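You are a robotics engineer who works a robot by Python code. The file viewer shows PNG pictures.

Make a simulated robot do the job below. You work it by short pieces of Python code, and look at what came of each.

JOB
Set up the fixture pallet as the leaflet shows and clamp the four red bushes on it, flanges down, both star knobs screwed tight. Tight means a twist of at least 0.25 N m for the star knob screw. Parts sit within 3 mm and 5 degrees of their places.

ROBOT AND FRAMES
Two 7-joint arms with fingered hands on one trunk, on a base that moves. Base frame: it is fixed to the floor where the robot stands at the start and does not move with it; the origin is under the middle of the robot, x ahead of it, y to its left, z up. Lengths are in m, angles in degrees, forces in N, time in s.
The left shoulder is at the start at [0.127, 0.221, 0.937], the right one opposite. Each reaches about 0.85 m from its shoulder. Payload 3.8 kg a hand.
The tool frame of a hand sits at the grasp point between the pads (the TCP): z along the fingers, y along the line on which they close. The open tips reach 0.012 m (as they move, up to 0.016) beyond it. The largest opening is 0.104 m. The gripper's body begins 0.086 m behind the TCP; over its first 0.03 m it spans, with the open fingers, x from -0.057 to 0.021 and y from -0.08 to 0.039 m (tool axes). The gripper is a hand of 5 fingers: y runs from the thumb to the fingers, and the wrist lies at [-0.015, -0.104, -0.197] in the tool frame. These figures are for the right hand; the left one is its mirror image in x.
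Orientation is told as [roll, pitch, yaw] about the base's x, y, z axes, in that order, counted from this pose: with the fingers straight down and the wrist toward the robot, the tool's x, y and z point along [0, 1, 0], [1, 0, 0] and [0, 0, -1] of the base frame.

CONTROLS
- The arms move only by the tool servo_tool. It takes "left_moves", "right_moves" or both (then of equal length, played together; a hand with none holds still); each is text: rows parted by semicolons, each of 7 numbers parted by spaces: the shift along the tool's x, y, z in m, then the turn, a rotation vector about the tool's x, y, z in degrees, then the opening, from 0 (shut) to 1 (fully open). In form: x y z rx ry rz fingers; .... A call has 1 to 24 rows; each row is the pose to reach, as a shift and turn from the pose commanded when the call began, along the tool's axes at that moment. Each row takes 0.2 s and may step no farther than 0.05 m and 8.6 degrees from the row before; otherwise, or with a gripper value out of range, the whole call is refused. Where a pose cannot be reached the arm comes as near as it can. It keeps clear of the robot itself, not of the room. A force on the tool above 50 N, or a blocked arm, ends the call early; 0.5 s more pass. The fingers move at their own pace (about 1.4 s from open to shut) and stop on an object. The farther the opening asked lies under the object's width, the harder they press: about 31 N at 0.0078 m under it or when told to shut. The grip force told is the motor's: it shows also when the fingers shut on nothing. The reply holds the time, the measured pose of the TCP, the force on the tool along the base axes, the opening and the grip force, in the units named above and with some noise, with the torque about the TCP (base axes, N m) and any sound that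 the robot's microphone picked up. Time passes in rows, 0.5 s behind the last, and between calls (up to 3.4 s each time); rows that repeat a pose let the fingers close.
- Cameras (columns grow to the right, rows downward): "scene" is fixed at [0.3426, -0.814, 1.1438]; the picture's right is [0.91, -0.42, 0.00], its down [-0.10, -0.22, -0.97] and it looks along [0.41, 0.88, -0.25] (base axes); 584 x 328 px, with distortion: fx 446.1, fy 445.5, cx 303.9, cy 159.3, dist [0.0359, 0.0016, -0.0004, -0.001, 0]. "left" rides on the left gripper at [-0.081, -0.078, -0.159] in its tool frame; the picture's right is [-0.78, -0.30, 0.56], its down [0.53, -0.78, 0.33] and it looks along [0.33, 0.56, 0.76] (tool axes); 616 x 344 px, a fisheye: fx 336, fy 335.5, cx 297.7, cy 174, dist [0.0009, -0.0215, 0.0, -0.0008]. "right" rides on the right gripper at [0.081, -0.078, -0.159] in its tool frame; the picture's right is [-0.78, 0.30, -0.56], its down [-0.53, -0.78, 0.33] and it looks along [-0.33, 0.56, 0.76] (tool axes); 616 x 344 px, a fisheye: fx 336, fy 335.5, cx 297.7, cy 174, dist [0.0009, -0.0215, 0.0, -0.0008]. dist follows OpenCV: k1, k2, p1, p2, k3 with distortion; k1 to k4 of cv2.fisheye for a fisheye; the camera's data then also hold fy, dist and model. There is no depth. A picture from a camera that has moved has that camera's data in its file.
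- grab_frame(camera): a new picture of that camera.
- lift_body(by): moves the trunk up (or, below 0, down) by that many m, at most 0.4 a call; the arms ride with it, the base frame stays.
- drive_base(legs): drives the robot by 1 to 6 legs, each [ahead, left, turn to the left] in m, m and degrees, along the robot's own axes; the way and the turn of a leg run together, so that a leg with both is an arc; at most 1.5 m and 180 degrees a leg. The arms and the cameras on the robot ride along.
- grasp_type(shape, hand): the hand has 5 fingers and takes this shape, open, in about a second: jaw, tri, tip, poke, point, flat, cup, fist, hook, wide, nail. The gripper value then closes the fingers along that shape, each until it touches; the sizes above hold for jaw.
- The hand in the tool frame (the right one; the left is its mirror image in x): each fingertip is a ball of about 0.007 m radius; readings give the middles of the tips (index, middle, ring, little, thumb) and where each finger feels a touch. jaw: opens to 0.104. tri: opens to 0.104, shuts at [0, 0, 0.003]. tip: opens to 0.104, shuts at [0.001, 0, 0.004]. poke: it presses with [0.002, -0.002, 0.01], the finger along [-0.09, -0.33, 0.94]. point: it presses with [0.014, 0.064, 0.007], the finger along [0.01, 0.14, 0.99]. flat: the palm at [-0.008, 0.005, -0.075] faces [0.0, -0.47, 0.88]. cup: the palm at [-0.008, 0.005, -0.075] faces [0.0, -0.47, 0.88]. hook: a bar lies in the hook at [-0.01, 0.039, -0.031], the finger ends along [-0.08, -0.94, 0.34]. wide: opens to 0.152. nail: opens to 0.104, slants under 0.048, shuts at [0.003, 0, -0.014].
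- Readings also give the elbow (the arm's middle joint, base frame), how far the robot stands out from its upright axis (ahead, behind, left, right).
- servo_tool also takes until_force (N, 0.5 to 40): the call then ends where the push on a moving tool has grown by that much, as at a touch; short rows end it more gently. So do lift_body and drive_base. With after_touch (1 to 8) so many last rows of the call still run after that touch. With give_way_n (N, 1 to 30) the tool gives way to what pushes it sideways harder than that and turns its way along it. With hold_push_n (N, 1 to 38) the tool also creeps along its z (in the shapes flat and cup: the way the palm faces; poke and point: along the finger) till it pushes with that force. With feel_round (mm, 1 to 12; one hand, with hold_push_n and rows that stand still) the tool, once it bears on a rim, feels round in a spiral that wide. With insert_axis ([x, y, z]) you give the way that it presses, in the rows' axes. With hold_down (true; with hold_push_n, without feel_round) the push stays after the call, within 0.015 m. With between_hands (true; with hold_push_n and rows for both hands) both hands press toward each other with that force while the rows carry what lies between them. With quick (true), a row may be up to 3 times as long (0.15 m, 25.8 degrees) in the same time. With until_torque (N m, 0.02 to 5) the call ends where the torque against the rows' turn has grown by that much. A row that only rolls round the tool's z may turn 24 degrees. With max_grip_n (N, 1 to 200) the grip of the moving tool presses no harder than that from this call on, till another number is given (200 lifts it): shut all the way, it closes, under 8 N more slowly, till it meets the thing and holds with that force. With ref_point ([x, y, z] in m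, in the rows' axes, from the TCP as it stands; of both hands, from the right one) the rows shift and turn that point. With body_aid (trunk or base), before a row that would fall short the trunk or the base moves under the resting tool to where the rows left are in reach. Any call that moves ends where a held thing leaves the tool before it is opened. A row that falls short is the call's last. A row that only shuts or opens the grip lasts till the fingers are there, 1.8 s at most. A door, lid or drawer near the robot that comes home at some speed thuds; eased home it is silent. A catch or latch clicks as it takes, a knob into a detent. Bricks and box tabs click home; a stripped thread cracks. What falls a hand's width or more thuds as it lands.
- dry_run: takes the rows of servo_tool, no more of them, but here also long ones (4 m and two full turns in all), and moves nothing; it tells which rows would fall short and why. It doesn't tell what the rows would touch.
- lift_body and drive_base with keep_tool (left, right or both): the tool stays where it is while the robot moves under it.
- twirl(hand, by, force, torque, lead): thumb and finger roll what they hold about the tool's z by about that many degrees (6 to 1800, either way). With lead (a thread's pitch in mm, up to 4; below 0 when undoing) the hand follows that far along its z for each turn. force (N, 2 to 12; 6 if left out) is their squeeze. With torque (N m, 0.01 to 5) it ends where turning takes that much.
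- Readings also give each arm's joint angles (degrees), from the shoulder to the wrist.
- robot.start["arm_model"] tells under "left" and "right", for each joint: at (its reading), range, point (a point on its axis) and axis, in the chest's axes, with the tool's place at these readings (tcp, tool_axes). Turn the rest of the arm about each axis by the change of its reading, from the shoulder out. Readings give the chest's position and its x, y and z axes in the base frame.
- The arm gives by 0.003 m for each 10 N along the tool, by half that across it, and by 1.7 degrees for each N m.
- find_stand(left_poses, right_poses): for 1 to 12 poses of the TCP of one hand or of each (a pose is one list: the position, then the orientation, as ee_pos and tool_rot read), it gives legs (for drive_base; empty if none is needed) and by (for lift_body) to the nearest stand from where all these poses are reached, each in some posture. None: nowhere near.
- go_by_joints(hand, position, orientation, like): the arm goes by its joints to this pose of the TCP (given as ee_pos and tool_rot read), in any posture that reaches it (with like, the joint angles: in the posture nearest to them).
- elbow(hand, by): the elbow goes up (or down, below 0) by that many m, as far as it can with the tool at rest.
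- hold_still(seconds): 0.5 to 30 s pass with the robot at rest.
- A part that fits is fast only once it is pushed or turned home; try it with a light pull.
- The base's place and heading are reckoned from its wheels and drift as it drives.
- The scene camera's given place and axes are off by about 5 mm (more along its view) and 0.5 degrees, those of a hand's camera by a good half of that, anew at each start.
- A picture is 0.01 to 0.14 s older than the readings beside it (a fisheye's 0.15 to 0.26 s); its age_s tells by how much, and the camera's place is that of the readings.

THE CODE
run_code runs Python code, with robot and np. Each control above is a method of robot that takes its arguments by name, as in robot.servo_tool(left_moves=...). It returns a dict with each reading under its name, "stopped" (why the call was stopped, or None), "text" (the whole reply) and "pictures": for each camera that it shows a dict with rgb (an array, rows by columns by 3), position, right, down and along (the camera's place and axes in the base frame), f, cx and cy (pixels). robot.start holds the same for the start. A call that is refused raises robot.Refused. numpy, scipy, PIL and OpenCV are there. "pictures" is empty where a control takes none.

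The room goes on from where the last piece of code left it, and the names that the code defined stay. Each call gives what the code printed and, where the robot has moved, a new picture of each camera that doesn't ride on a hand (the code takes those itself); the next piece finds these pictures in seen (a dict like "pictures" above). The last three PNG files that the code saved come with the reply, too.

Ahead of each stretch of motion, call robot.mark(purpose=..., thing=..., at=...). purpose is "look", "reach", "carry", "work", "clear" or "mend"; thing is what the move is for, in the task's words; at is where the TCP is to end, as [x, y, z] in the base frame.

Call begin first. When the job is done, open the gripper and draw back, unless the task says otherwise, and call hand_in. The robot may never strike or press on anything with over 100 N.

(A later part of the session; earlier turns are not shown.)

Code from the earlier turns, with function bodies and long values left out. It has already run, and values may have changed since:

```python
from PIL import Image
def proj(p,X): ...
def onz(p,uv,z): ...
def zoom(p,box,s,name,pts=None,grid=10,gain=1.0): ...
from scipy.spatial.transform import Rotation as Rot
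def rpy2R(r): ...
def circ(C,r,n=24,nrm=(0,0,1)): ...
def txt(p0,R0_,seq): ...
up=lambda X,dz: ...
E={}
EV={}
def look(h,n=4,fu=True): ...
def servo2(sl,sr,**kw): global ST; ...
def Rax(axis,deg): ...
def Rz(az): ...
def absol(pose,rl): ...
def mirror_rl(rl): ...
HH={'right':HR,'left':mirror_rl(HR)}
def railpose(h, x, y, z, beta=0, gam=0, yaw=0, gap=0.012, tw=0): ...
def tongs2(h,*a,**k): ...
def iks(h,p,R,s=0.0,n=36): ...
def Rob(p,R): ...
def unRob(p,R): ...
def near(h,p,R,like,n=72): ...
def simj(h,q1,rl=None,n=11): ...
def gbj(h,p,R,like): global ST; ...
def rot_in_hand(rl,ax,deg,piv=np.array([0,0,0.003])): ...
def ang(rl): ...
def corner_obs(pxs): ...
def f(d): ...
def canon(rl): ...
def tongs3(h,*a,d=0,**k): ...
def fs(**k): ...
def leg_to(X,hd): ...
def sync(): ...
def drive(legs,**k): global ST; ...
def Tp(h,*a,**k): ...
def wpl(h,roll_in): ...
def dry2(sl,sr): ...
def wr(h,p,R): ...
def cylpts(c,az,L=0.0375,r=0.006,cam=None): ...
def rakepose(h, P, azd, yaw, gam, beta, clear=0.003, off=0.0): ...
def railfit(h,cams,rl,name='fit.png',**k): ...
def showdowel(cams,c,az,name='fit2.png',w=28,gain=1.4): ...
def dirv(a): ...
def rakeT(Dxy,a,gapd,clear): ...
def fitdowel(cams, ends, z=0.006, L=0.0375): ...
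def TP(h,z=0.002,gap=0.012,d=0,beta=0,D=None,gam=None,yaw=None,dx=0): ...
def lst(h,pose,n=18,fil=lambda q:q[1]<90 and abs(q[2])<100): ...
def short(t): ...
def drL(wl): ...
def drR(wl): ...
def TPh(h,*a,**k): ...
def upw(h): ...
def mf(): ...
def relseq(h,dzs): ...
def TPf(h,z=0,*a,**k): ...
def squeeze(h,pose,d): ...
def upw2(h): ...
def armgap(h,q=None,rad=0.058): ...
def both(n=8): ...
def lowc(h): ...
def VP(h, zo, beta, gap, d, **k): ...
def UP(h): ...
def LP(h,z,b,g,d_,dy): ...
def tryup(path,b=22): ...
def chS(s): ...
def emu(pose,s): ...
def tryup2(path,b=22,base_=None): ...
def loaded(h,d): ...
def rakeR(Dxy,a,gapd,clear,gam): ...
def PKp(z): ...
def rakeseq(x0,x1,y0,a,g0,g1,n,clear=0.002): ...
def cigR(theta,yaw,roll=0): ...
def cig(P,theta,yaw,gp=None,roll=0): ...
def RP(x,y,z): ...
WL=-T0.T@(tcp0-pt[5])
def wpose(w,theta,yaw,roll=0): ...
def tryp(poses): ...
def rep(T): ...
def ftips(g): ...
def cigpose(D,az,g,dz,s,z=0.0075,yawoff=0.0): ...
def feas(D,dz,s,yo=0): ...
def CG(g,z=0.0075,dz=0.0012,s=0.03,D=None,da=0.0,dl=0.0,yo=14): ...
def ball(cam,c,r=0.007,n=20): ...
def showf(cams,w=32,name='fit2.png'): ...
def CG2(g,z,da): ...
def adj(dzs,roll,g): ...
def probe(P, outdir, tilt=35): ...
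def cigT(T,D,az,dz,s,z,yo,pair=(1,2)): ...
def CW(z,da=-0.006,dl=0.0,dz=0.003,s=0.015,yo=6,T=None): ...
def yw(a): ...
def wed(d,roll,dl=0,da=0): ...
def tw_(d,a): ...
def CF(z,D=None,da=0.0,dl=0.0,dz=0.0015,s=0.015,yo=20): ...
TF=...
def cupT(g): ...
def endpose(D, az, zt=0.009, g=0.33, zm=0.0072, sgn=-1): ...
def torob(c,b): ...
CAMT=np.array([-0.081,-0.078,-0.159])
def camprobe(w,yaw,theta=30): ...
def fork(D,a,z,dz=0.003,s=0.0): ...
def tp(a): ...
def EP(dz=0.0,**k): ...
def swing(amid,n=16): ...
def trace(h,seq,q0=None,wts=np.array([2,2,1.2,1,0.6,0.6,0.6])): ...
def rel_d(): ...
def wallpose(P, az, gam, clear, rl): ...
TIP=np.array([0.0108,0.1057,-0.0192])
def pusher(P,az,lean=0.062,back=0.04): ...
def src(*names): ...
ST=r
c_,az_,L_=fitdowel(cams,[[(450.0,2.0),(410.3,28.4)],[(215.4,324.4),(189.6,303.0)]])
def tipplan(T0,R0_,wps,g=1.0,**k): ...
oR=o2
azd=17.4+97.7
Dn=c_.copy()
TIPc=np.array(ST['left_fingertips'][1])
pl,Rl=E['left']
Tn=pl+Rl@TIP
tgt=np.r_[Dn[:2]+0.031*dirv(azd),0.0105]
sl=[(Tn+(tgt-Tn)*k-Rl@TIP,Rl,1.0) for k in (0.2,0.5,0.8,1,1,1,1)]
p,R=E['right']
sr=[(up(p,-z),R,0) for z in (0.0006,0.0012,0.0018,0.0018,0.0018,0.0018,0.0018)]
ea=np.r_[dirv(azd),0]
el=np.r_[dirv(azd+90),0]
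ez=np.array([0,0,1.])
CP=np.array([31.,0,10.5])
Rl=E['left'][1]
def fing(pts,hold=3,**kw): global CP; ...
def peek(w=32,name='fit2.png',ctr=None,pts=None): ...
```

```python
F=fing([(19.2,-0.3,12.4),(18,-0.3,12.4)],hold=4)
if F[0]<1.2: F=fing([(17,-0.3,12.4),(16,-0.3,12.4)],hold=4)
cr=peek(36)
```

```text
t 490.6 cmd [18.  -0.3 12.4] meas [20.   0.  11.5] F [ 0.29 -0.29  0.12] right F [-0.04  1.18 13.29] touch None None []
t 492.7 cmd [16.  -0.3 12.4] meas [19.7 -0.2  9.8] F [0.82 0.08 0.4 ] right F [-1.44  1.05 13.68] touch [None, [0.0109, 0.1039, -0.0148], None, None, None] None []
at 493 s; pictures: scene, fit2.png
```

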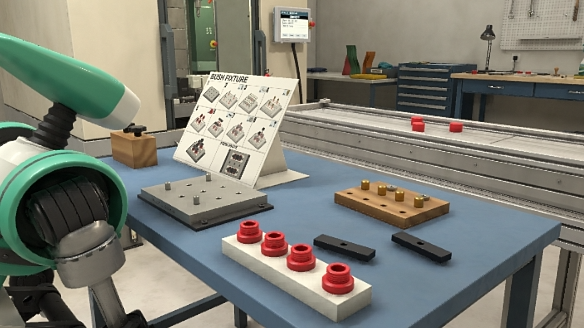

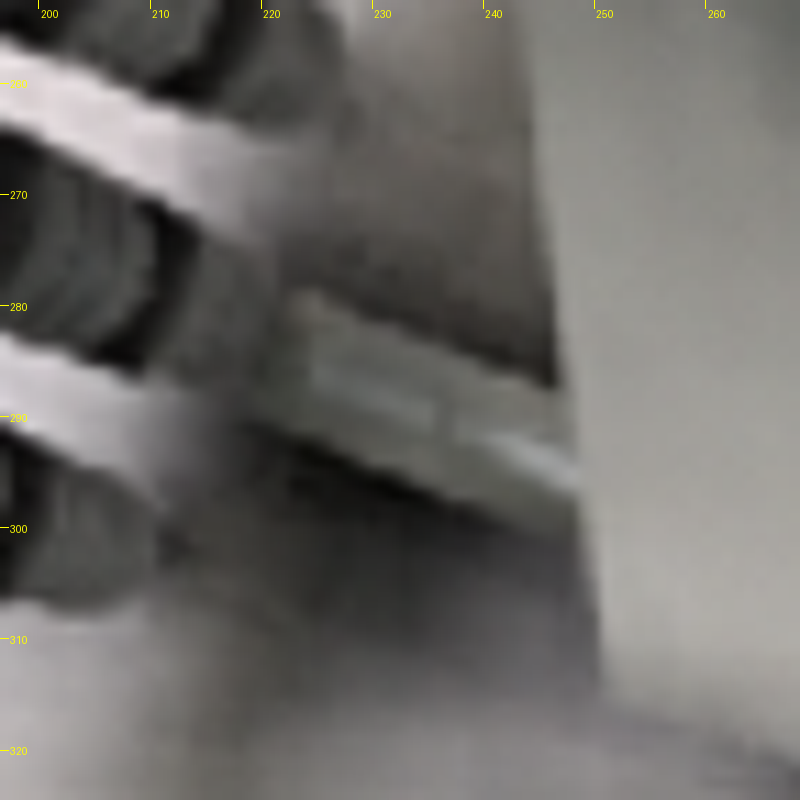

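```python
Esave=dict(E)
cams=both(6); Em=dict(E); E.update(Esave)
o3=railfit('right',cams,oR)
print(ST['right_touch'],ST['right_fingertips'],ST['right_ee_pos'],ST['right_tool_rot'],ST['right_joint angles'],ST['right_ft_torque'])
print(unRob(*Em['right'])[0],unRob(*Esave['right'])[0])
```

```text
fitbox: shift [ 1.3 -1.5  1.3] turn [-0.4  0.9  3.8] n 138 inl 105
right in hand [-37.3  -8.4  54.5] (np.float64(-31.67), np.float64(-5.74)) normal [ 0.048 -0.995 -0.088] | robot: bottom [347.2  57.8   3.8] axis [-0.19  -0.03  -0.981] yaw 12.0
[[0.0103, 0.012, 0.003], [-0.0104, 0.0099, 0.0026], None, None, [-0.0048, -0.0157, 0.0068]] [[0.0094, 0.0154, 0.0041], [-0.0085, 0.0129, 0.0048], [-0.0261, -0.0037, -0.0659], [-0.0369, -0.0051, -0.0719], [-0.0002, -0.0152, 0.0017]] [0.4249, 0.3477, 0.1458] [32.1, 5.4, 29.0] [43.0, 6.9, -80.6, 41.9, 92.5, 9.6, -10.2] [-0.18, 0.31, 0.09]
[0.3758 0.0656 0.1452] [0.3747 0.0652 0.1455]
at 493 s; pictures: fit.png
```

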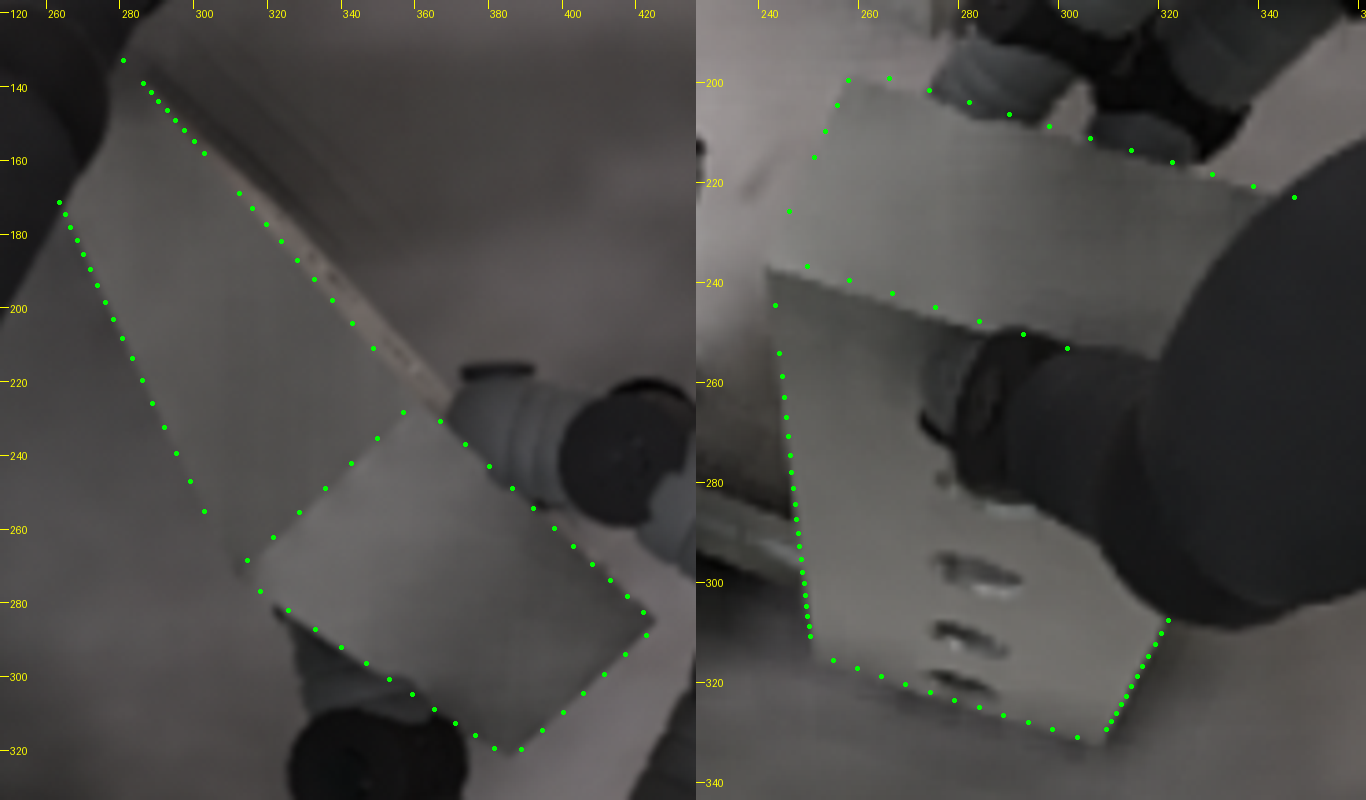

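```python
oR=o3; HH['right']=oR
VD=np.array([(0,5),(0,-5),(1,6),(1,-6),(36.5,6),(36.5,-6),(37.5,5),(37.5,-5)],float)
def dpose(th):
    t=np.radians(th); d=np.array([np.cos(t),np.sin(t)]); m=np.array([-np.sin(t),np.cos(t)]); V=VD[:,:1]*d+VD[:,1:]*m; O=-V.min(0); return O,d,m
def ballpath(th,n0=3.7,hr=0.):
    O,d,m=dpose(th); n=n0-7*np.radians(th+hr)
    if n>=-5: return O+44.5*d+n*m
    ex=(-5-n)/7; return O+37.5*d-5*m+7*(np.cos(ex)*d-np.sin(ex)*m)
for th in range(0,91,10): print(th,ballpath(th).round(1))
# clearance of the left hand to rail B at the end of the arc
cB,RB=absol(Em['right'],oR); Wc=Dn-0.0244*ea; e2=np.r_[dirv(17.4+101.5),0]
pl,Rl=E['left']
for s_,z_ in ((44.5,9.7),(30,40),(15,44)):
    T=np.r_[Wc[:2],0]+e2*s_/1000+ez*z_/1000; p=T-Rl@TIP
    P=np.vstack([p+TF@Rl.T,p+Rl@np.array([0.008,0.005,-0.075]),p+Rl@np.array([-0.02,-0.02,-0.075]),p+Rl@CAMT,p+Rl@WL])
    print(s_,z_,[( (q-Wc)@e2*1000).round(0) for q in P],[(q[2]*1000).round(0) for q in P],[((q-Wc)@el*1000).round(0) for q in P])
pr,Rr=Em['right']; q=pr+Rr@np.array([0.081,-0.078,-0.159]); print('right cam',((q-Wc)@e2*1000).round(0),(q[2]*1000).round(0),((q-Wc)@el*1000).round(0))
```

```text
0 [44.5  9.7]
10 [44.3 15.9]
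20 [43.1 21.7]
30 [41. 27.]
40 [38.1 31.6]
50 [34.4 35.8]
60 [30.1 39.2]
70 [25.1 41.9]
80 [19.4 43.6]
90 [13.3 44.1]
44.5 9.7 [np.float64(45.0), np.float64(44.0), np.float64(47.0), np.float64(48.0), np.float64(45.0), np.float64(49.0), np.float64(36.0), np.float64(82.0), np.float64(109.0)] [np.float64(23.0), np.float64(10.0), np.float64(16.0), np.float64(39.0), np.float64(73.0), np.float64(124.0), np.float64(150.0), np.float64(247.0), np.float64(275.0)] [np.float64(-18.0), np.float64(3.0), np.float64(26.0), np.float64(51.0), np.float64(-41.0), np.float64(15.0), np.float64(-11.0), np.float64(-59.0), np.float64(42.0)]
30 40 [np.float64(30.0), np.float64(30.0), np.float64(32.0), np.float64(33.0), np.float64(30.0), np.float64(34.0), np.float64(22.0), np.float64(68.0), np.float64(94.0)] [np.float64(54.0), np.float64(40.0), np.float64(46.0), np.float64(69.0), np.float64(103.0), np.float64(155.0), np.float64(180.0), np.float64(277.0), np.float64(306.0)] [np.float64(-19.0), np.float64(2.0), np.float64(25.0), np.float64(50.0), np.float64(-42.0), np.float64(14.0), np.float64(-11.0), np.float64(-60.0), np.float64(41.0)]
15 44 [np.float64(15.0), np.float64(15.0), np.float64(17.0), np.float64(18.0), np.float64(15.0), np.float64(19.0), np.float64(7.0), np.float64(53.0), np.float64(79.0)] [np.float64(58.0), np.float64(44.0), np.float64(50.0), np.float64(73.0), np.float64(107.0), np.float64(159.0), np.float64(184.0), np.float64(281.0), np.float64(310.0)] [np.float64(-20.0), np.float64(1.0), np.float64(24.0), np.float64(49.0), np.float64(-43.0), np.float64(13.0), np.float64(-12.0), np.float64(-61.0), np.float64(40.0)]
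right cam -41.0 329.0 31.0
at 493 s; pictures: none, as the robot has not moved
```

```python
l2=np.cross(ez,e2); M2=np.c_[e2,l2,ez]; W0=np.r_[Wc[:2],0]
Rl0=E['left'][1]; CQ=np.array([42.6,-2.9,9.7,0.]); B0=(E['left'][0]+Rl0@TIP)-M2@CQ[:3]/1000
def fing2(pts,hold=3,**kw):
    global CQ,ST
    seq=[]
    for q in list(pts)+[pts[-1]]*hold:
        R=Rax(l2,q[3])@Rl0; seq.append((B0+M2@np.array(q[:3])/1000-R@TIP,R,1.0))
    d=robot.dry_run(left_moves=txt(*E['left'],seq))['text'].split('\n')[0]; assert 'every row' in d,d
    robot.mark(purpose="mend",thing="dropped steel dowel",at=[float(x) for x in seq[-1][0]])
    r=robot.servo_tool(left_moves=txt(*E['left'],seq),**kw); ST=r; CQ=np.array(pts[-1],float); E['left']=seq[-1][:2]
    F=np.array(r.get('left_mean force',r['left_force'])); Fr=np.array(r.get('right_mean force',r['right_force']))
    T=np.array(r['left_ee_pos'])+rpy2R(r['left_tool_rot'])@np.array(r['left_fingertips'][1])
    print('t',r['time_s'],'cmd',CQ.round(1),'meas',(M2.T@(T-W0)*1000).round(1),'F',(M2.T@F).round(2),'right F',(M2.T@Fr).round(2),'touch',r.get('left_touch'),r['stopped'],[l for l in r['text'].split('\n') if 'reach' in l or 'sound' in l or 'heard' in l]); return M2.T@F
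F=fing2([(41,-2.8,9.7,0),(39.3,-2.6,9.8,0)],hold=3)
if 1.4<F[0]<4:
    pre=5.2
    pts=[]
    for th,lat in ((3,-2.2),(7,-1.6),(11,-1.1),(15,-0.8),(20,-0.6),(24,-0.5)):
        s_,z_=ballpath(th); pts.append((s_-pre*np.cos(np.radians(th)),lat,z_-0.5*np.sin(np.radians(th)),0))
    F=fing2(pts,hold=3)
cr=peek(40)
```

```text
t 493.8 cmd [39.3 -2.6  9.8  0. ] meas [42.9 -4.1 11. ] F [ 2.62  0.3  -0.44] right F [-1.8   0.9  12.25] touch [None, [0.0107, 0.105, -0.0177], None, None, None] None []
t 495.7 cmd [37.6 -0.5 23.7  0. ] meas [37.9 -1.3 24.6] F [ 3.68 -0.41  1.45] right F [-2.   -0.25  7.63] touch [None, [0.0112, 0.1062, -0.0136], None, None, None] None []
at 496 s; pictures: scene, fit2.png
```

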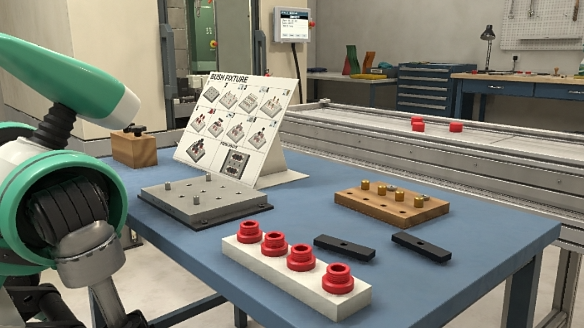

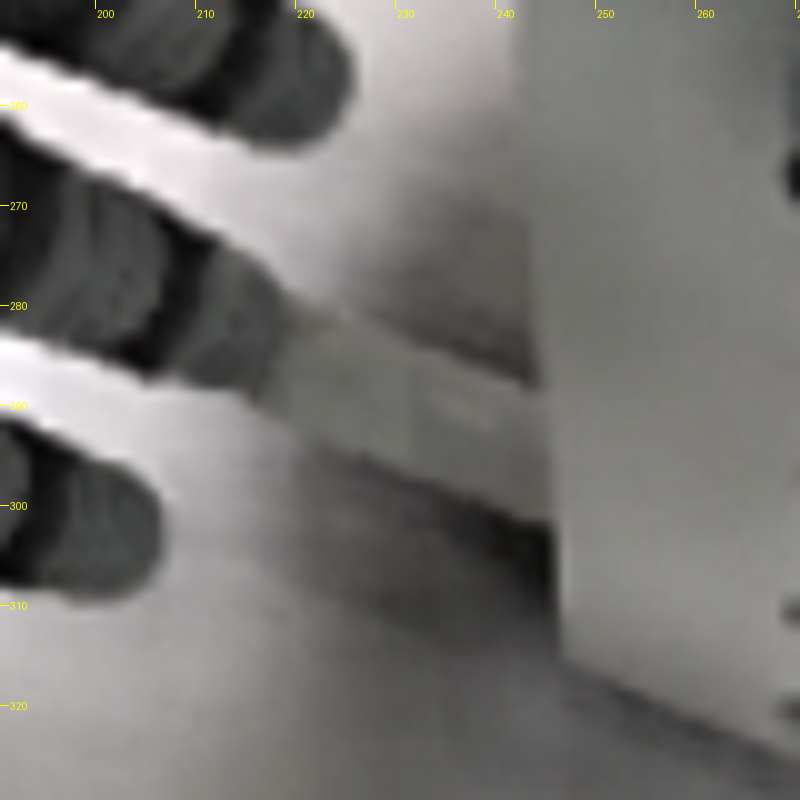

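```python
def wallnow():
    global Em,cams,oR
    Esave=dict(E); cams=both(6); Em=dict(E); E.update(Esave)
    oR=railfit('right',cams,oR); cB,RB=absol(cams[1]['tool'],oR); n=RB[:,1]*np.sign(RB[:,1]@e2)
    f=cB+RB[:,0]*0.078+0.028*n; print('wall foot in frame',(M2.T@(f-W0)*1000).round(1),'normal',(M2.T@n).round(3))
    T=Em['left'][0]+Em['left'][1]@np.array(ST['left_fingertips'][1]); print('ball',(M2.T@(T-W0)*1000).round(1))
wallnow()
def dow3(th,s0=0.,lat=0.,az=0.):
    O,d,m=dpose(th); Mz=M2@Rz(az); a=Mz@np.array([d[0],0,d[1]]); o=W0+M2@np.array([s0,lat,0])/1000+Mz@np.array([O[0],0,O[1]])/1000
    return np.vstack([circ(o+a*t,0.006,16,a) for t in (0.001,0.0365)])
c=cams[1]; u_=proj(c,Dn)[0].astype(int); w=40
T=Em['left'][0]+np.array(ST['left_fingertips'])@Em['left'][1].T
zoom(c,(u_[0]-w,u_[1]-w,u_[0]+w,u_[1]+w),10,'fit2.png',gain=1.5,pts=np.vstack([proj(c,dow3(24))]+[ball(c,t) for t in T[:3]]))
print(ST['right_touch'],ST['right_fingertips'])
```

```text
fitbox: shift [-2.9  0.  -0.7] turn [-1.   1.4 -4.9] n 136 inl 117
right in hand [-36.6 -10.8  56. ] (np.float64(-30.91), np.float64(-7.35)) normal [ 0.135 -0.989 -0.068] | robot: bottom [344.2  58.5   3.5] axis [-0.209 -0.025 -0.978] yaw 7.2
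wall foot in frame [1.5 2.7 3.6] normal [ 0.997 -0.077  0.001]
ball [38.2 -0.4 25.5]
[[0.0073, 0.0122, 0.0036], [-0.0092, 0.0086, 0.0066], None, None, [-0.0037, -0.0162, 0.007]] [[0.0061, 0.0159, 0.0028], [-0.0087, 0.0122, 0.0024], [-0.0261, -0.0037, -0.0659], [-0.0369, -0.0051, -0.0719], [0.0001, -0.0148, 0.0027]]
at 496 s; pictures: fit.png, fit2.png
```

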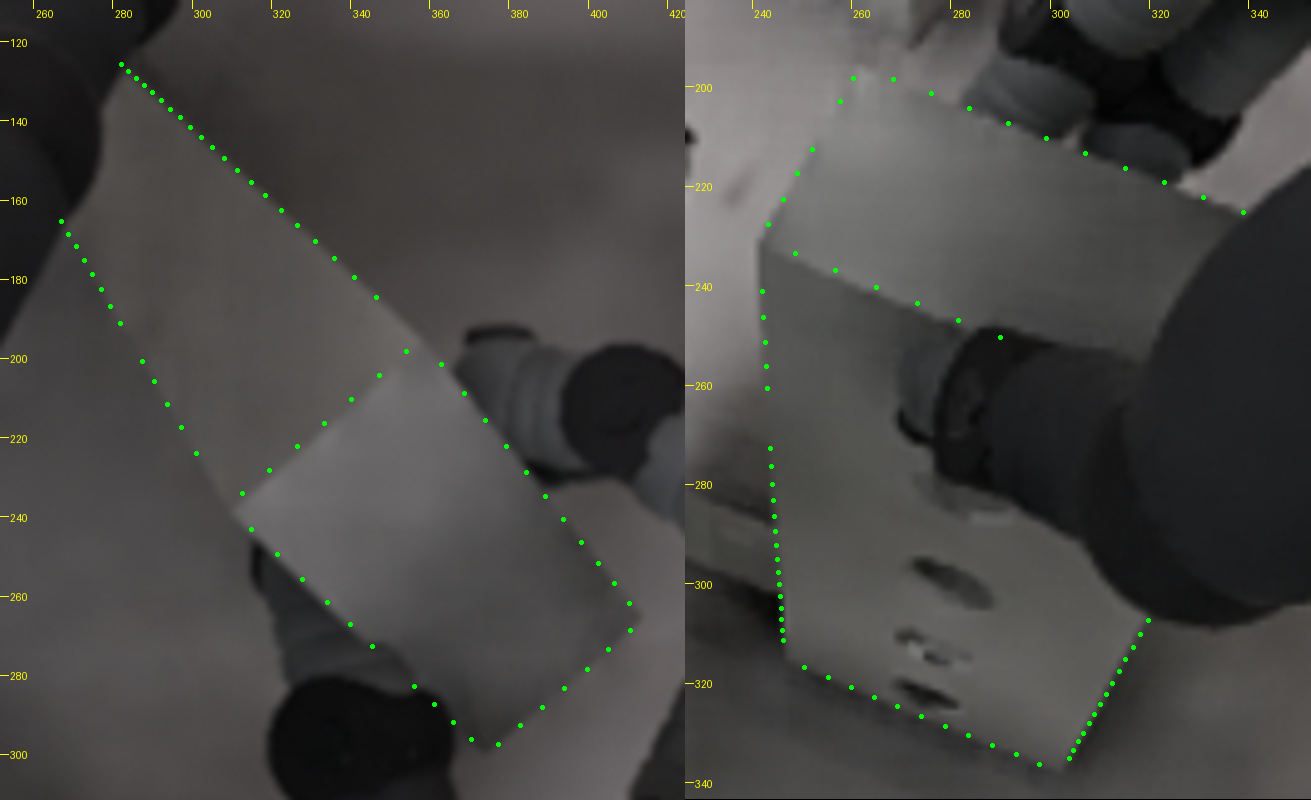

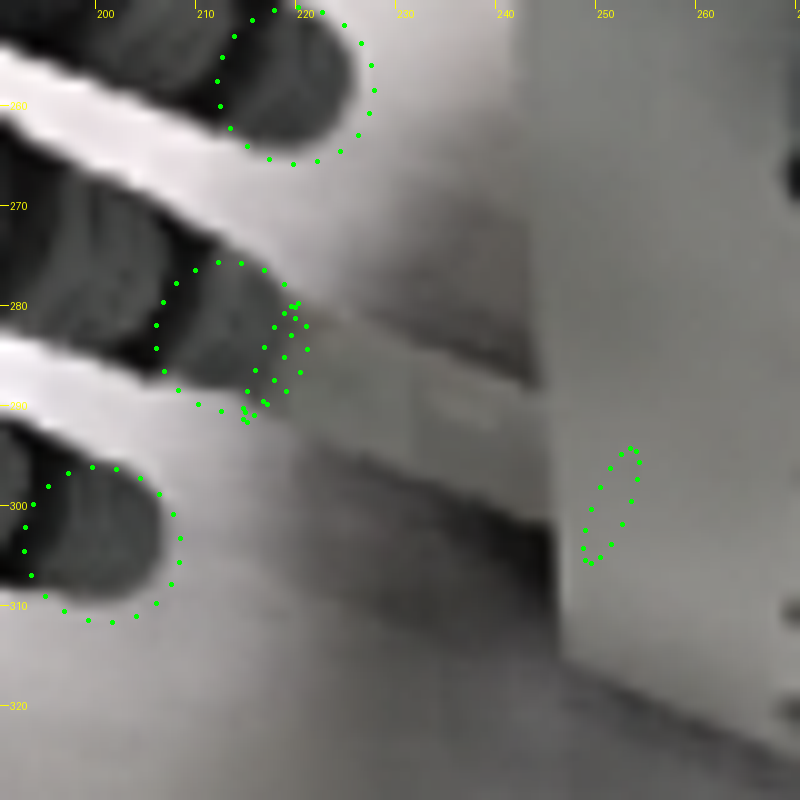

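```python
def arc(ths,Ft=2.8,s0=1.5,lat=-1.2,dr=0.):
    out=[]
    for th in ths:
        hr=float(np.clip((th-30)/45*5,0,5)); s_,z_=ballpath(th,hr=hr); t=np.radians(th)
        out.append((s_+s0-(1.7*Ft+dr)*np.cos(t),lat,z_-(0.25*Ft+dr)*np.sin(t),hr))
    return out
pts=arc([28],3.4,lat=-0.8)+arc([32.5],3.1,lat=-1.0)+arc([37,41,45]); print(np.round(pts,1))
F=fing2(pts); print(np.degrees(np.arctan2(F[2],F[0])))
def peek2(th,s0=1.5):
    global cr
    Es=dict(E); EVs=dict(EV); EV['right']=None; c=look('right',4); E.update(Es); EV.update(EVs); cr=c
    u_=proj(c,Dn)[0].astype(int); w=40
    zoom(c,(u_[0]-w,u_[1]-w,u_[0]+w,u_[1]+w),10,'fit2.png',gain=1.5,pts=proj(c,dow3(th,s0)))
peek2(45)
```

```text
[[37.9 -0.8 25.6  0. ]
 [37.4 -1.  27.8  0.3]
 [36.8 -1.2 29.8  0.8]
 [35.7 -1.2 31.5  1.2]
 [34.6 -1.2 33.1  1.7]]
t 497.8 cmd [34.6 -1.2 33.1  1.7] meas [30.9 -1.8 34.8] F [1.59 0.02 2.01] right F [-2.13 -0.5   8.33] touch [None, [0.0116, 0.1056, -0.0108], None, None, None] None []
51.65558000536527
at 498 s; pictures: scene, fit2.png
```

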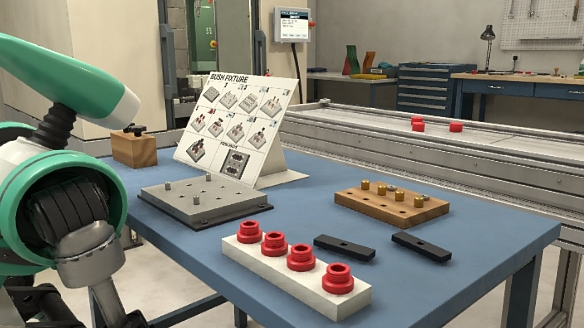

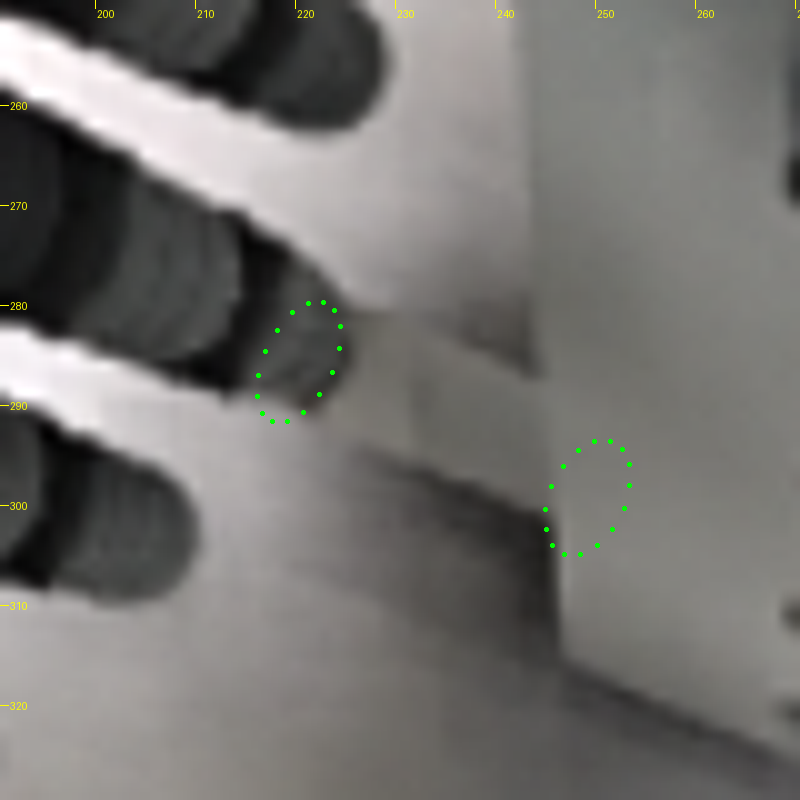

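```python
Es=dict(E); EVs=dict(EV); EV['right']=None; c=look('right',16); E.update(Es); EV.update(EVs)
cv_=Image.new('RGB',(1800,1200))
for i,th in enumerate((None,45,50,55,60,65)):
    cv_.paste(zoom(c,(205,265,255,315),12,'fit2.png',gain=1.7,pts=None if th is None else proj(c,dow3(th,1.5))),(600*(i%3),600*(i//3)))
cv_.save('fit2.png')
for z in (0.036,0.038,0.040):
    q=onz(c,(218.3,282.3),z)[0]; print(z,(M2.T@(q-W0)*1000).round(1))
print((M2.T@(c['position']-W0)*1000).round(1))
```

```text
0.036 [32.  -1.5 36. ]
0.038 [31.5 -1.2 38. ]
0.04 [31. -1. 40.]
[-41.4  33.9 327.4]
at 498 s; pictures: fit2.png
```

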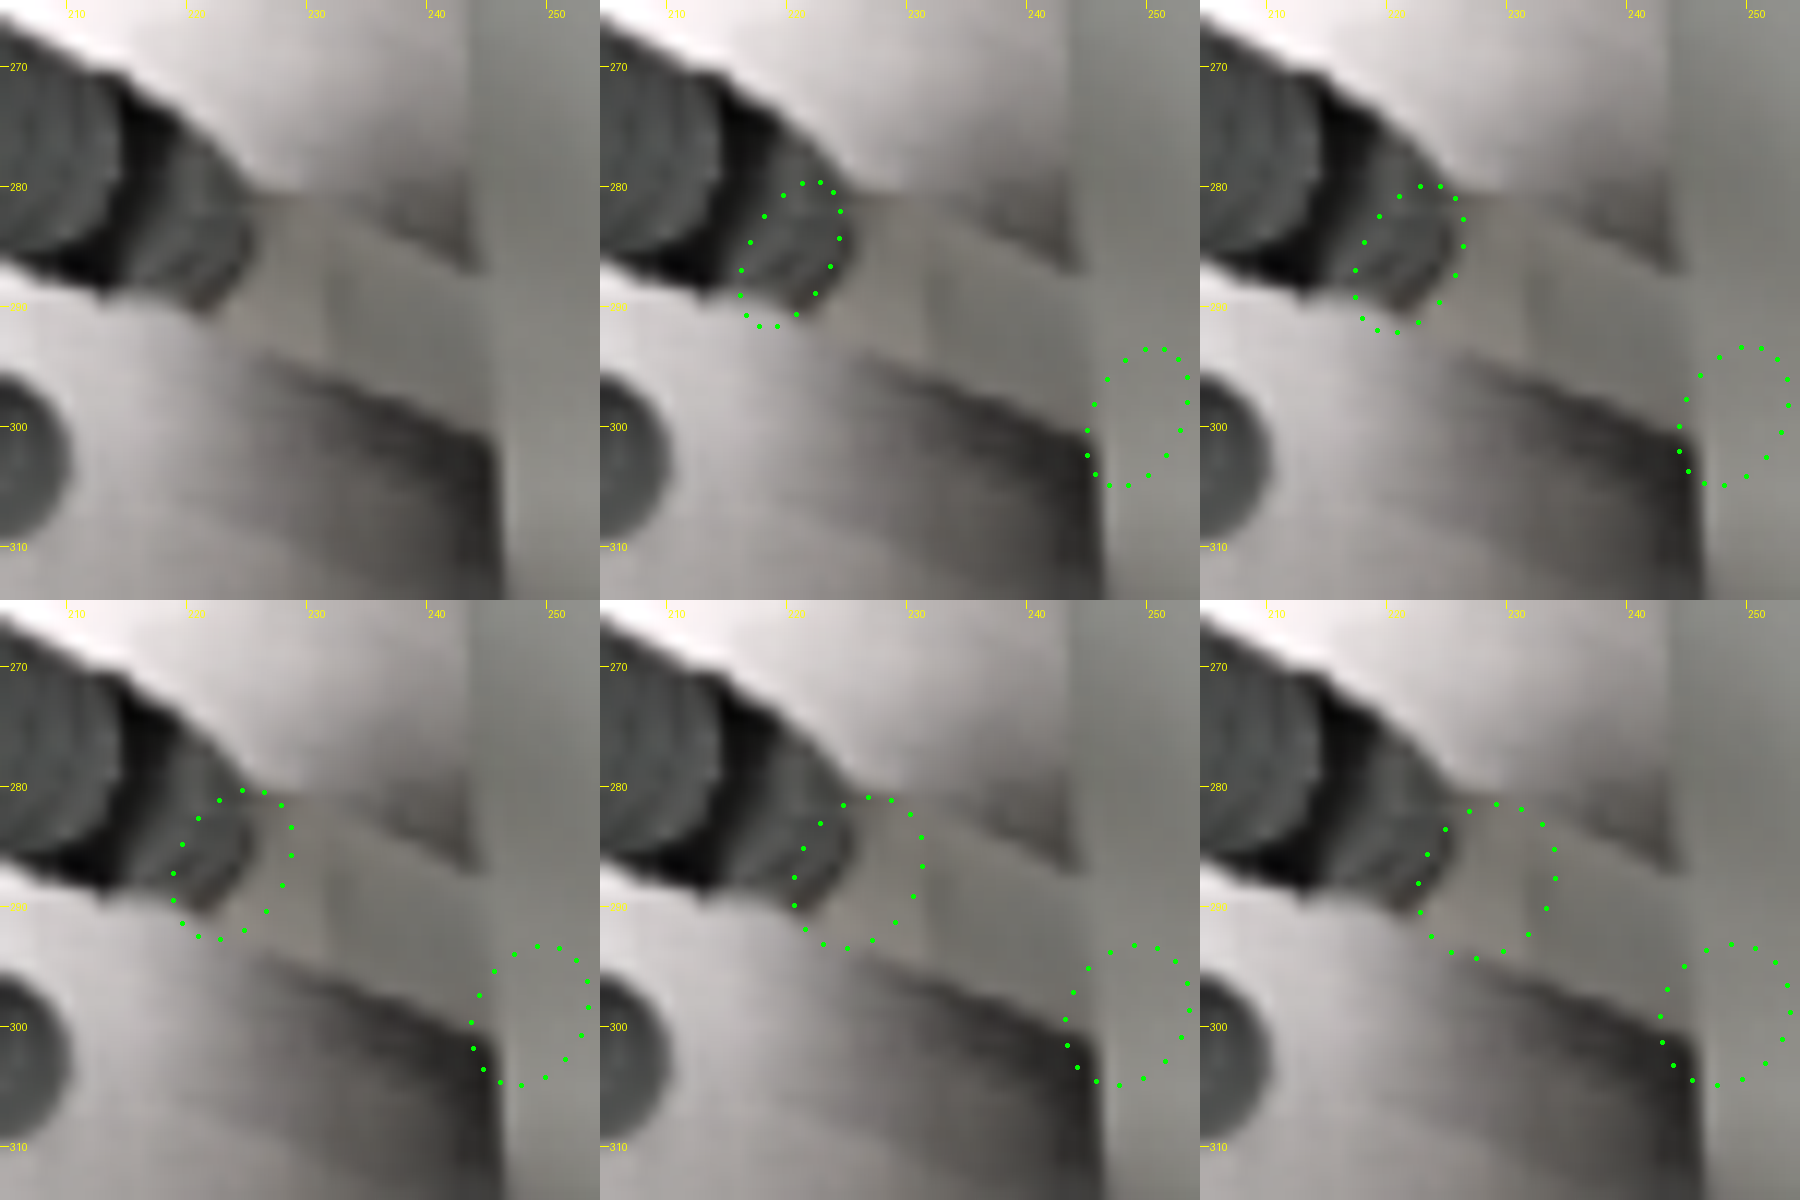

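```python
print(ST['text'])
Rl=E['left'][1]
d=np.array(ST['left_fingertips'])-TF; print((d@Rl.T@M2*1000).round(1))
print('tool axes in frame',(M2.T@Rl).round(2))
Es=dict(E); EVs=dict(EV); EV['left']=None; c=look('left',12); pm,Rm=E['left']; E.update(Es); EV.update(EVs)
print('hand meas - cmd at tip',(M2.T@(pm+Rm@TIP-E['left'][0]-Rl@TIP)*1000).round(1),np.degrees(M2.T@Rot.from_matrix(Rm@Rl.T).as_rotvec()).round(2))
```

```text
time_s: 497.8
left_ee_pos: [0.401, 0.3314, 0.1228]
left_tool_rot: [-16.2, 63.3, 102.1]
left_force: [-1.4, 2.2, 2.1]
left_mean force: [-0.79, 1.38, 2.01]
left_ft_torque: [0.25, 0.15, 0.02]
left_finger_gap: 0.0
left_gripper_force: 0.1
left_shape: flat
left_fingertips: [[-0.0122, 0.0948, -0.0241], [0.0114, 0.1044, -0.0155], [0.033, 0.0971, -0.0239], [0.0552, 0.0764, -0.0358], [-0.039, 0.0562, -0.0471]]
left_touch: [-, [0.0116, 0.1056, -0.0108], -, -, -]
left_joint angles: [19.6, 3.7, -16.1, 48.4, 52.3, -27.9, 69.0]
left_elbow: [0.1373, 0.429, 0.5792]
right_ee_pos: [0.425, 0.3464, 0.1456]
right_tool_rot: [31.8, 5.0, 29.0]
right_force: [1.9, -1.8, 8.5]
right_mean force: [1.47, -1.62, 8.33]
right_ft_torque: [-0.04, 0.05, 0.06]
right_finger_gap: 0.0141
right_gripper_force: 28.2
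right_shape: tri
right_fingertips: [[0.0061, 0.0159, 0.0028], [-0.0087, 0.0122, 0.0024], [-0.0261, -0.0037, -0.0659], [-0.0369, -0.0051, -0.0719], [0.0001, -0.0148, 0.0027]]
right_touch: [[0.0068, 0.0117, 0.0029], [-0.0092, 0.0088, 0.0068], -, -, [-0.0034, -0.0151, 0.0059]]
right_joint angles: [43.0, 7.0, -81.0, 41.9, 91.6, 10.3, -9.3]
right_elbow: [0.3655, 0.0191, 0.5871]
left joints allow a turn about the tool's z of: [0.0, -10.0]
trunk travel left (down, up): [-0.002, 0.455]
robot x, y, heading: [0.0846, 0.1726, 17.4]
stands out: [0.436, 0.38, 0.354, 0.364]
chest position: [0.1985, 0.2048, 0.8919]
chest axes: [[0.8216, 0.2568, -0.509], [-0.2983, 0.9545, 0.0002], [0.4858, 0.1517, 0.8608]]
[[-1.9 -0.2  1. ]
 [-3.7  0.3 -0.4]
 [-0.8  0.2  0.5]
 [ 0.5  0.  -1.1]
 [ 0.3  2.1 -0.4]]
tool axes in frame [[ 0.04  0.43 -0.9 ]
 [ 0.99 -0.13 -0.02]
 [-0.13 -0.9  -0.43]]
hand meas - cmd at tip [-0.1 -0.8  1. ] [-0.02 -0.29  0.17]
at 498 s; pictures: none, as the robot has not moved
```

```python
q0=CQ.copy()
pts=[tuple(q0+np.array(d)) for d in ((-1.5,0,1.3,0.5),(-3.1,0,2.5,1.0),(-4.9,0,3.3,1.6),(-6.8,0,3.9,2.2))]
F=fing2(pts); print(np.degrees(np.arctan2(F[2],F[0])), ((np.array(ST['left_fingertips'][1])-TF[1])@E['left'][1].T@M2*1000).round(1))
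peek2(68,-1.3)
```

```text
t 499.3 cmd [27.8 -1.2 37.   3.9] meas [28.  -1.2 39.6] F [-0.58  0.27 -0.07] right F [-2.23 -0.37  9.22] touch None None []
-173.113909108624 [ 1.5 -0.5  0.2]
at 499 s; pictures: scene, fit2.png
```

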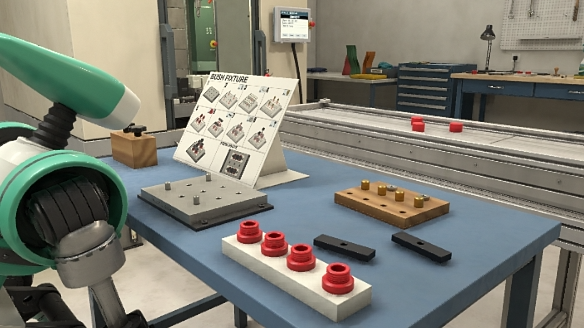

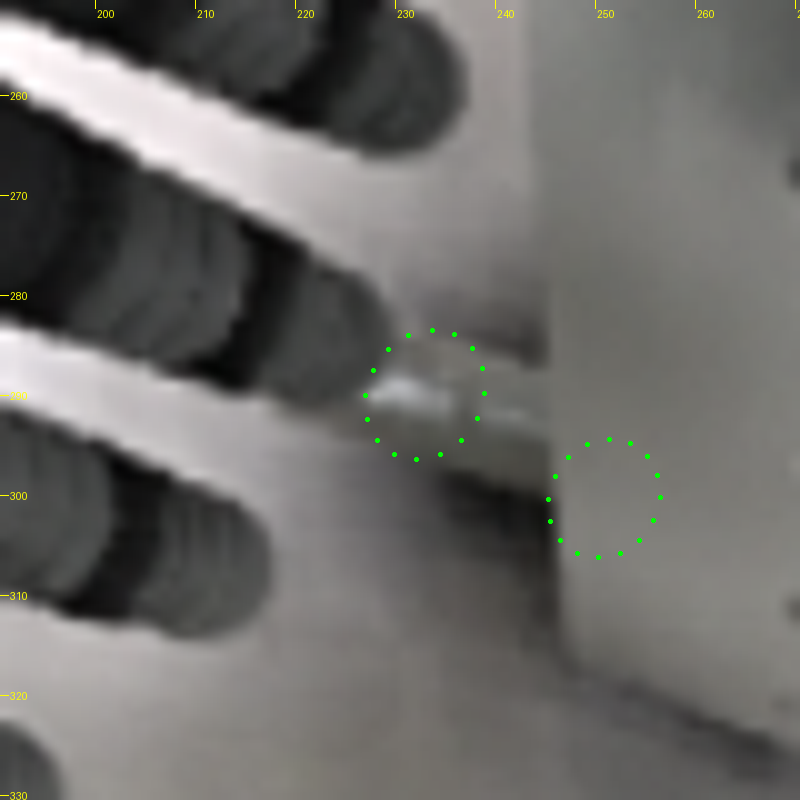

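```python
F=fing2([(33,-1.2,36,3),(41,-1.2,33,2),(49,-1.2,28,1),(55,-1.2,22,0.3),(57,-1.2,18,0)],hold=2)
wallnow()
c=cams[1]; zoom(c,(185,255,265,335),12,'fit2.png',gain=1.5,pts=proj(c,dow3(0,0)))
```

```text
t 500.9 cmd [57.  -1.2 18.   0. ] meas [55.3 -1.6 20. ] F [0.16 0.06 0.04] right F [-1.41  0.62  9.67] touch None None []
fitbox: shift [ 1.7  0.1 -1.1] turn [ 0.8 -1.2  3.9] n 152 inl 117
right in hand [-37.7  -9.2  56.5] (np.float64(-31.58), np.float64(-5.97)) normal [ 0.065 -0.995 -0.082] | robot: bottom [347.   58.    2.9] axis [-0.189 -0.03  -0.981] yaw 11.0
wall foot in frame [1.1 2.  3.1] normal [ 1.    -0.009  0.006]
ball [56.8 -1.1 20.6]
at 501 s; pictures: scene, fit.png, fit2.png
```

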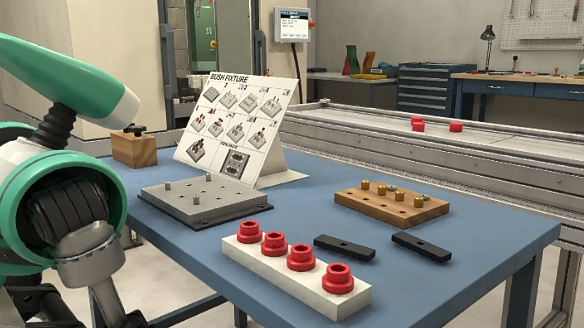

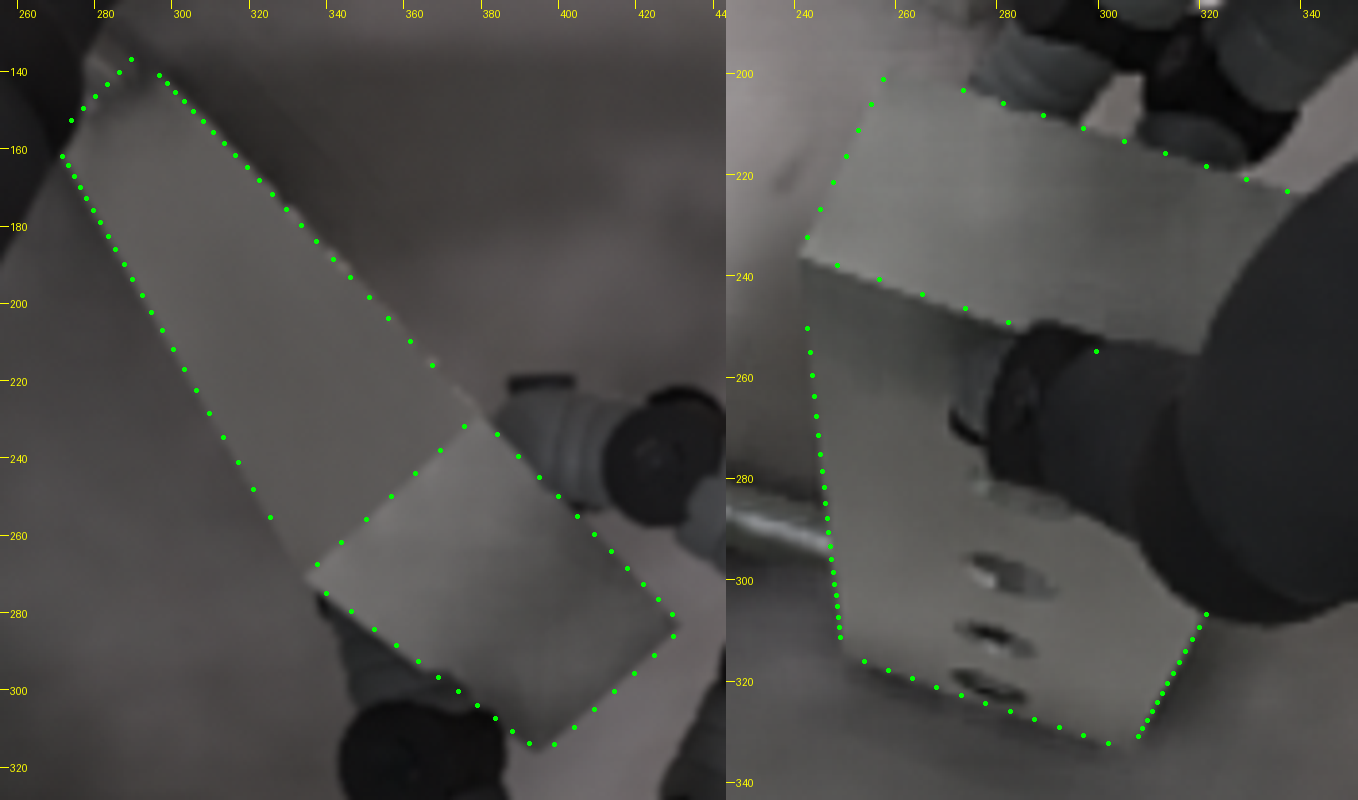

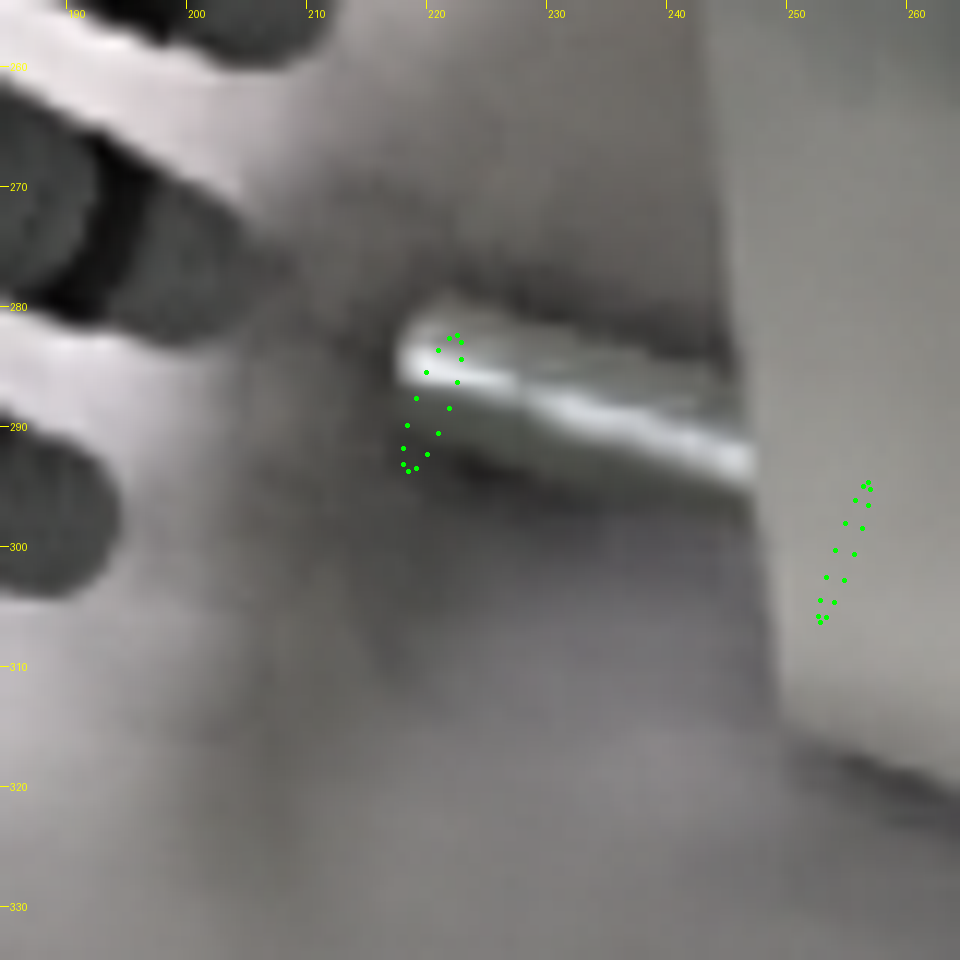

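```python
for px in ((219.3,285.3),(246,290.8)):
    q=onz(c,px,0.006)[0]; print((M2.T@(q-W0)*1000).round(1))
q=onz(c,(198.6,276.3),0.019)[0]; print('ball',(M2.T@(q-W0)*1000).round(1),CQ)
def rep2(F): print('   |F| %.1f angle %.0f finger defl'%(np.hypot(F[0],F[2]),np.degrees(np.arctan2(F[2],F[0]))), ((np.array(ST['left_fingertips'][1])-TF[1])@E['left'][1].T@M2*1000).round(1))
F=fing2([(55,-1.4,13.5,0),(51,-1.6,10.2,0),(47,-1.8,9.8,0),(44,-2.0,9.8,0),(42,-2.2,9.8,0),(41,-2.4,9.8,0)],hold=4); rep2(F)
peek2(0,0)
```

```text
[38.7 -2.2  6. ]
[12.3 -6.2  6. ]
ball [57.5 -1.7 19. ] [57.  -1.2 18.   0. ]
t 503.4 cmd [41.  -2.4  9.8  0. ] meas [42.8 -4.1  9.7] F [ 2.09 -0.26  0.15] right F [-1.29  0.29  8.9 ] touch [None, [0.01, 0.1046, -0.0157], None, None, None] None []
   |F| 2.1 angle 4 finger defl [ 2.5 -1.3  0.1]
at 503 s; pictures: scene, fit2.png
```

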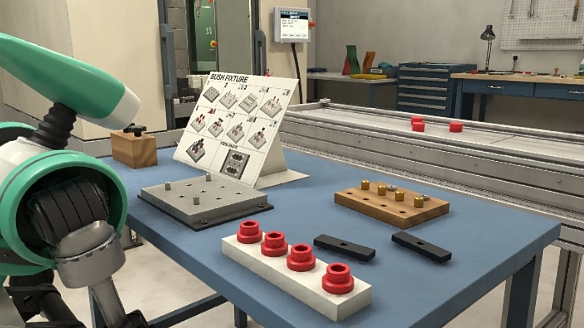

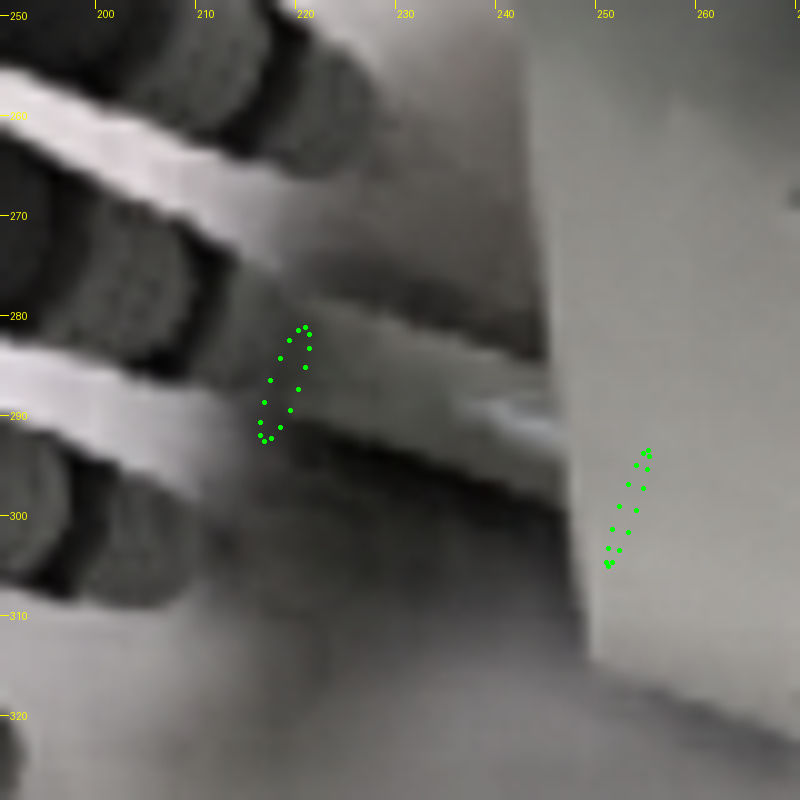

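```python
F=fing2([(40.6,-3.2,11.8,0),(40.2,-4.2,14.5,0),(39.6,-5.2,17.5,0),(38.8,-5.8,20.6,0),(37.7,-6,23.7,0),(36.1,-6,26.7,0.3),(34.1,-5.9,29.4,0.8),(32.3,-5.8,31.4,1.3),(30.9,-5.7,32.7,1.7)],hold=5); rep2(F)
def peek2(th,s0=-1,lat=-5):
    global cr
    Es=dict(E); EVs=dict(EV); EV['right']=None; c=look('right',8); E.update(Es); EV.update(EVs); cr=c
    zoom(c,(195,255,265,325),12,'fit2.png',gain=1.6,pts=proj(c,dow3(th,s0,lat)))
peek2(52)
```

```text
t 506.3 cmd [30.9 -5.7 32.7  1.7] meas [30.8 -9.  34.8] F [ 2.95 -0.57  2.98] right F [-1.73 -0.32  5.01] touch [None, [0.0106, 0.1071, -0.0134], None, None, None] None []
   |F| 4.2 angle 45 finger defl [-1.3 -1.3  0.2]
at 507 s; pictures: scene, fit2.png
```

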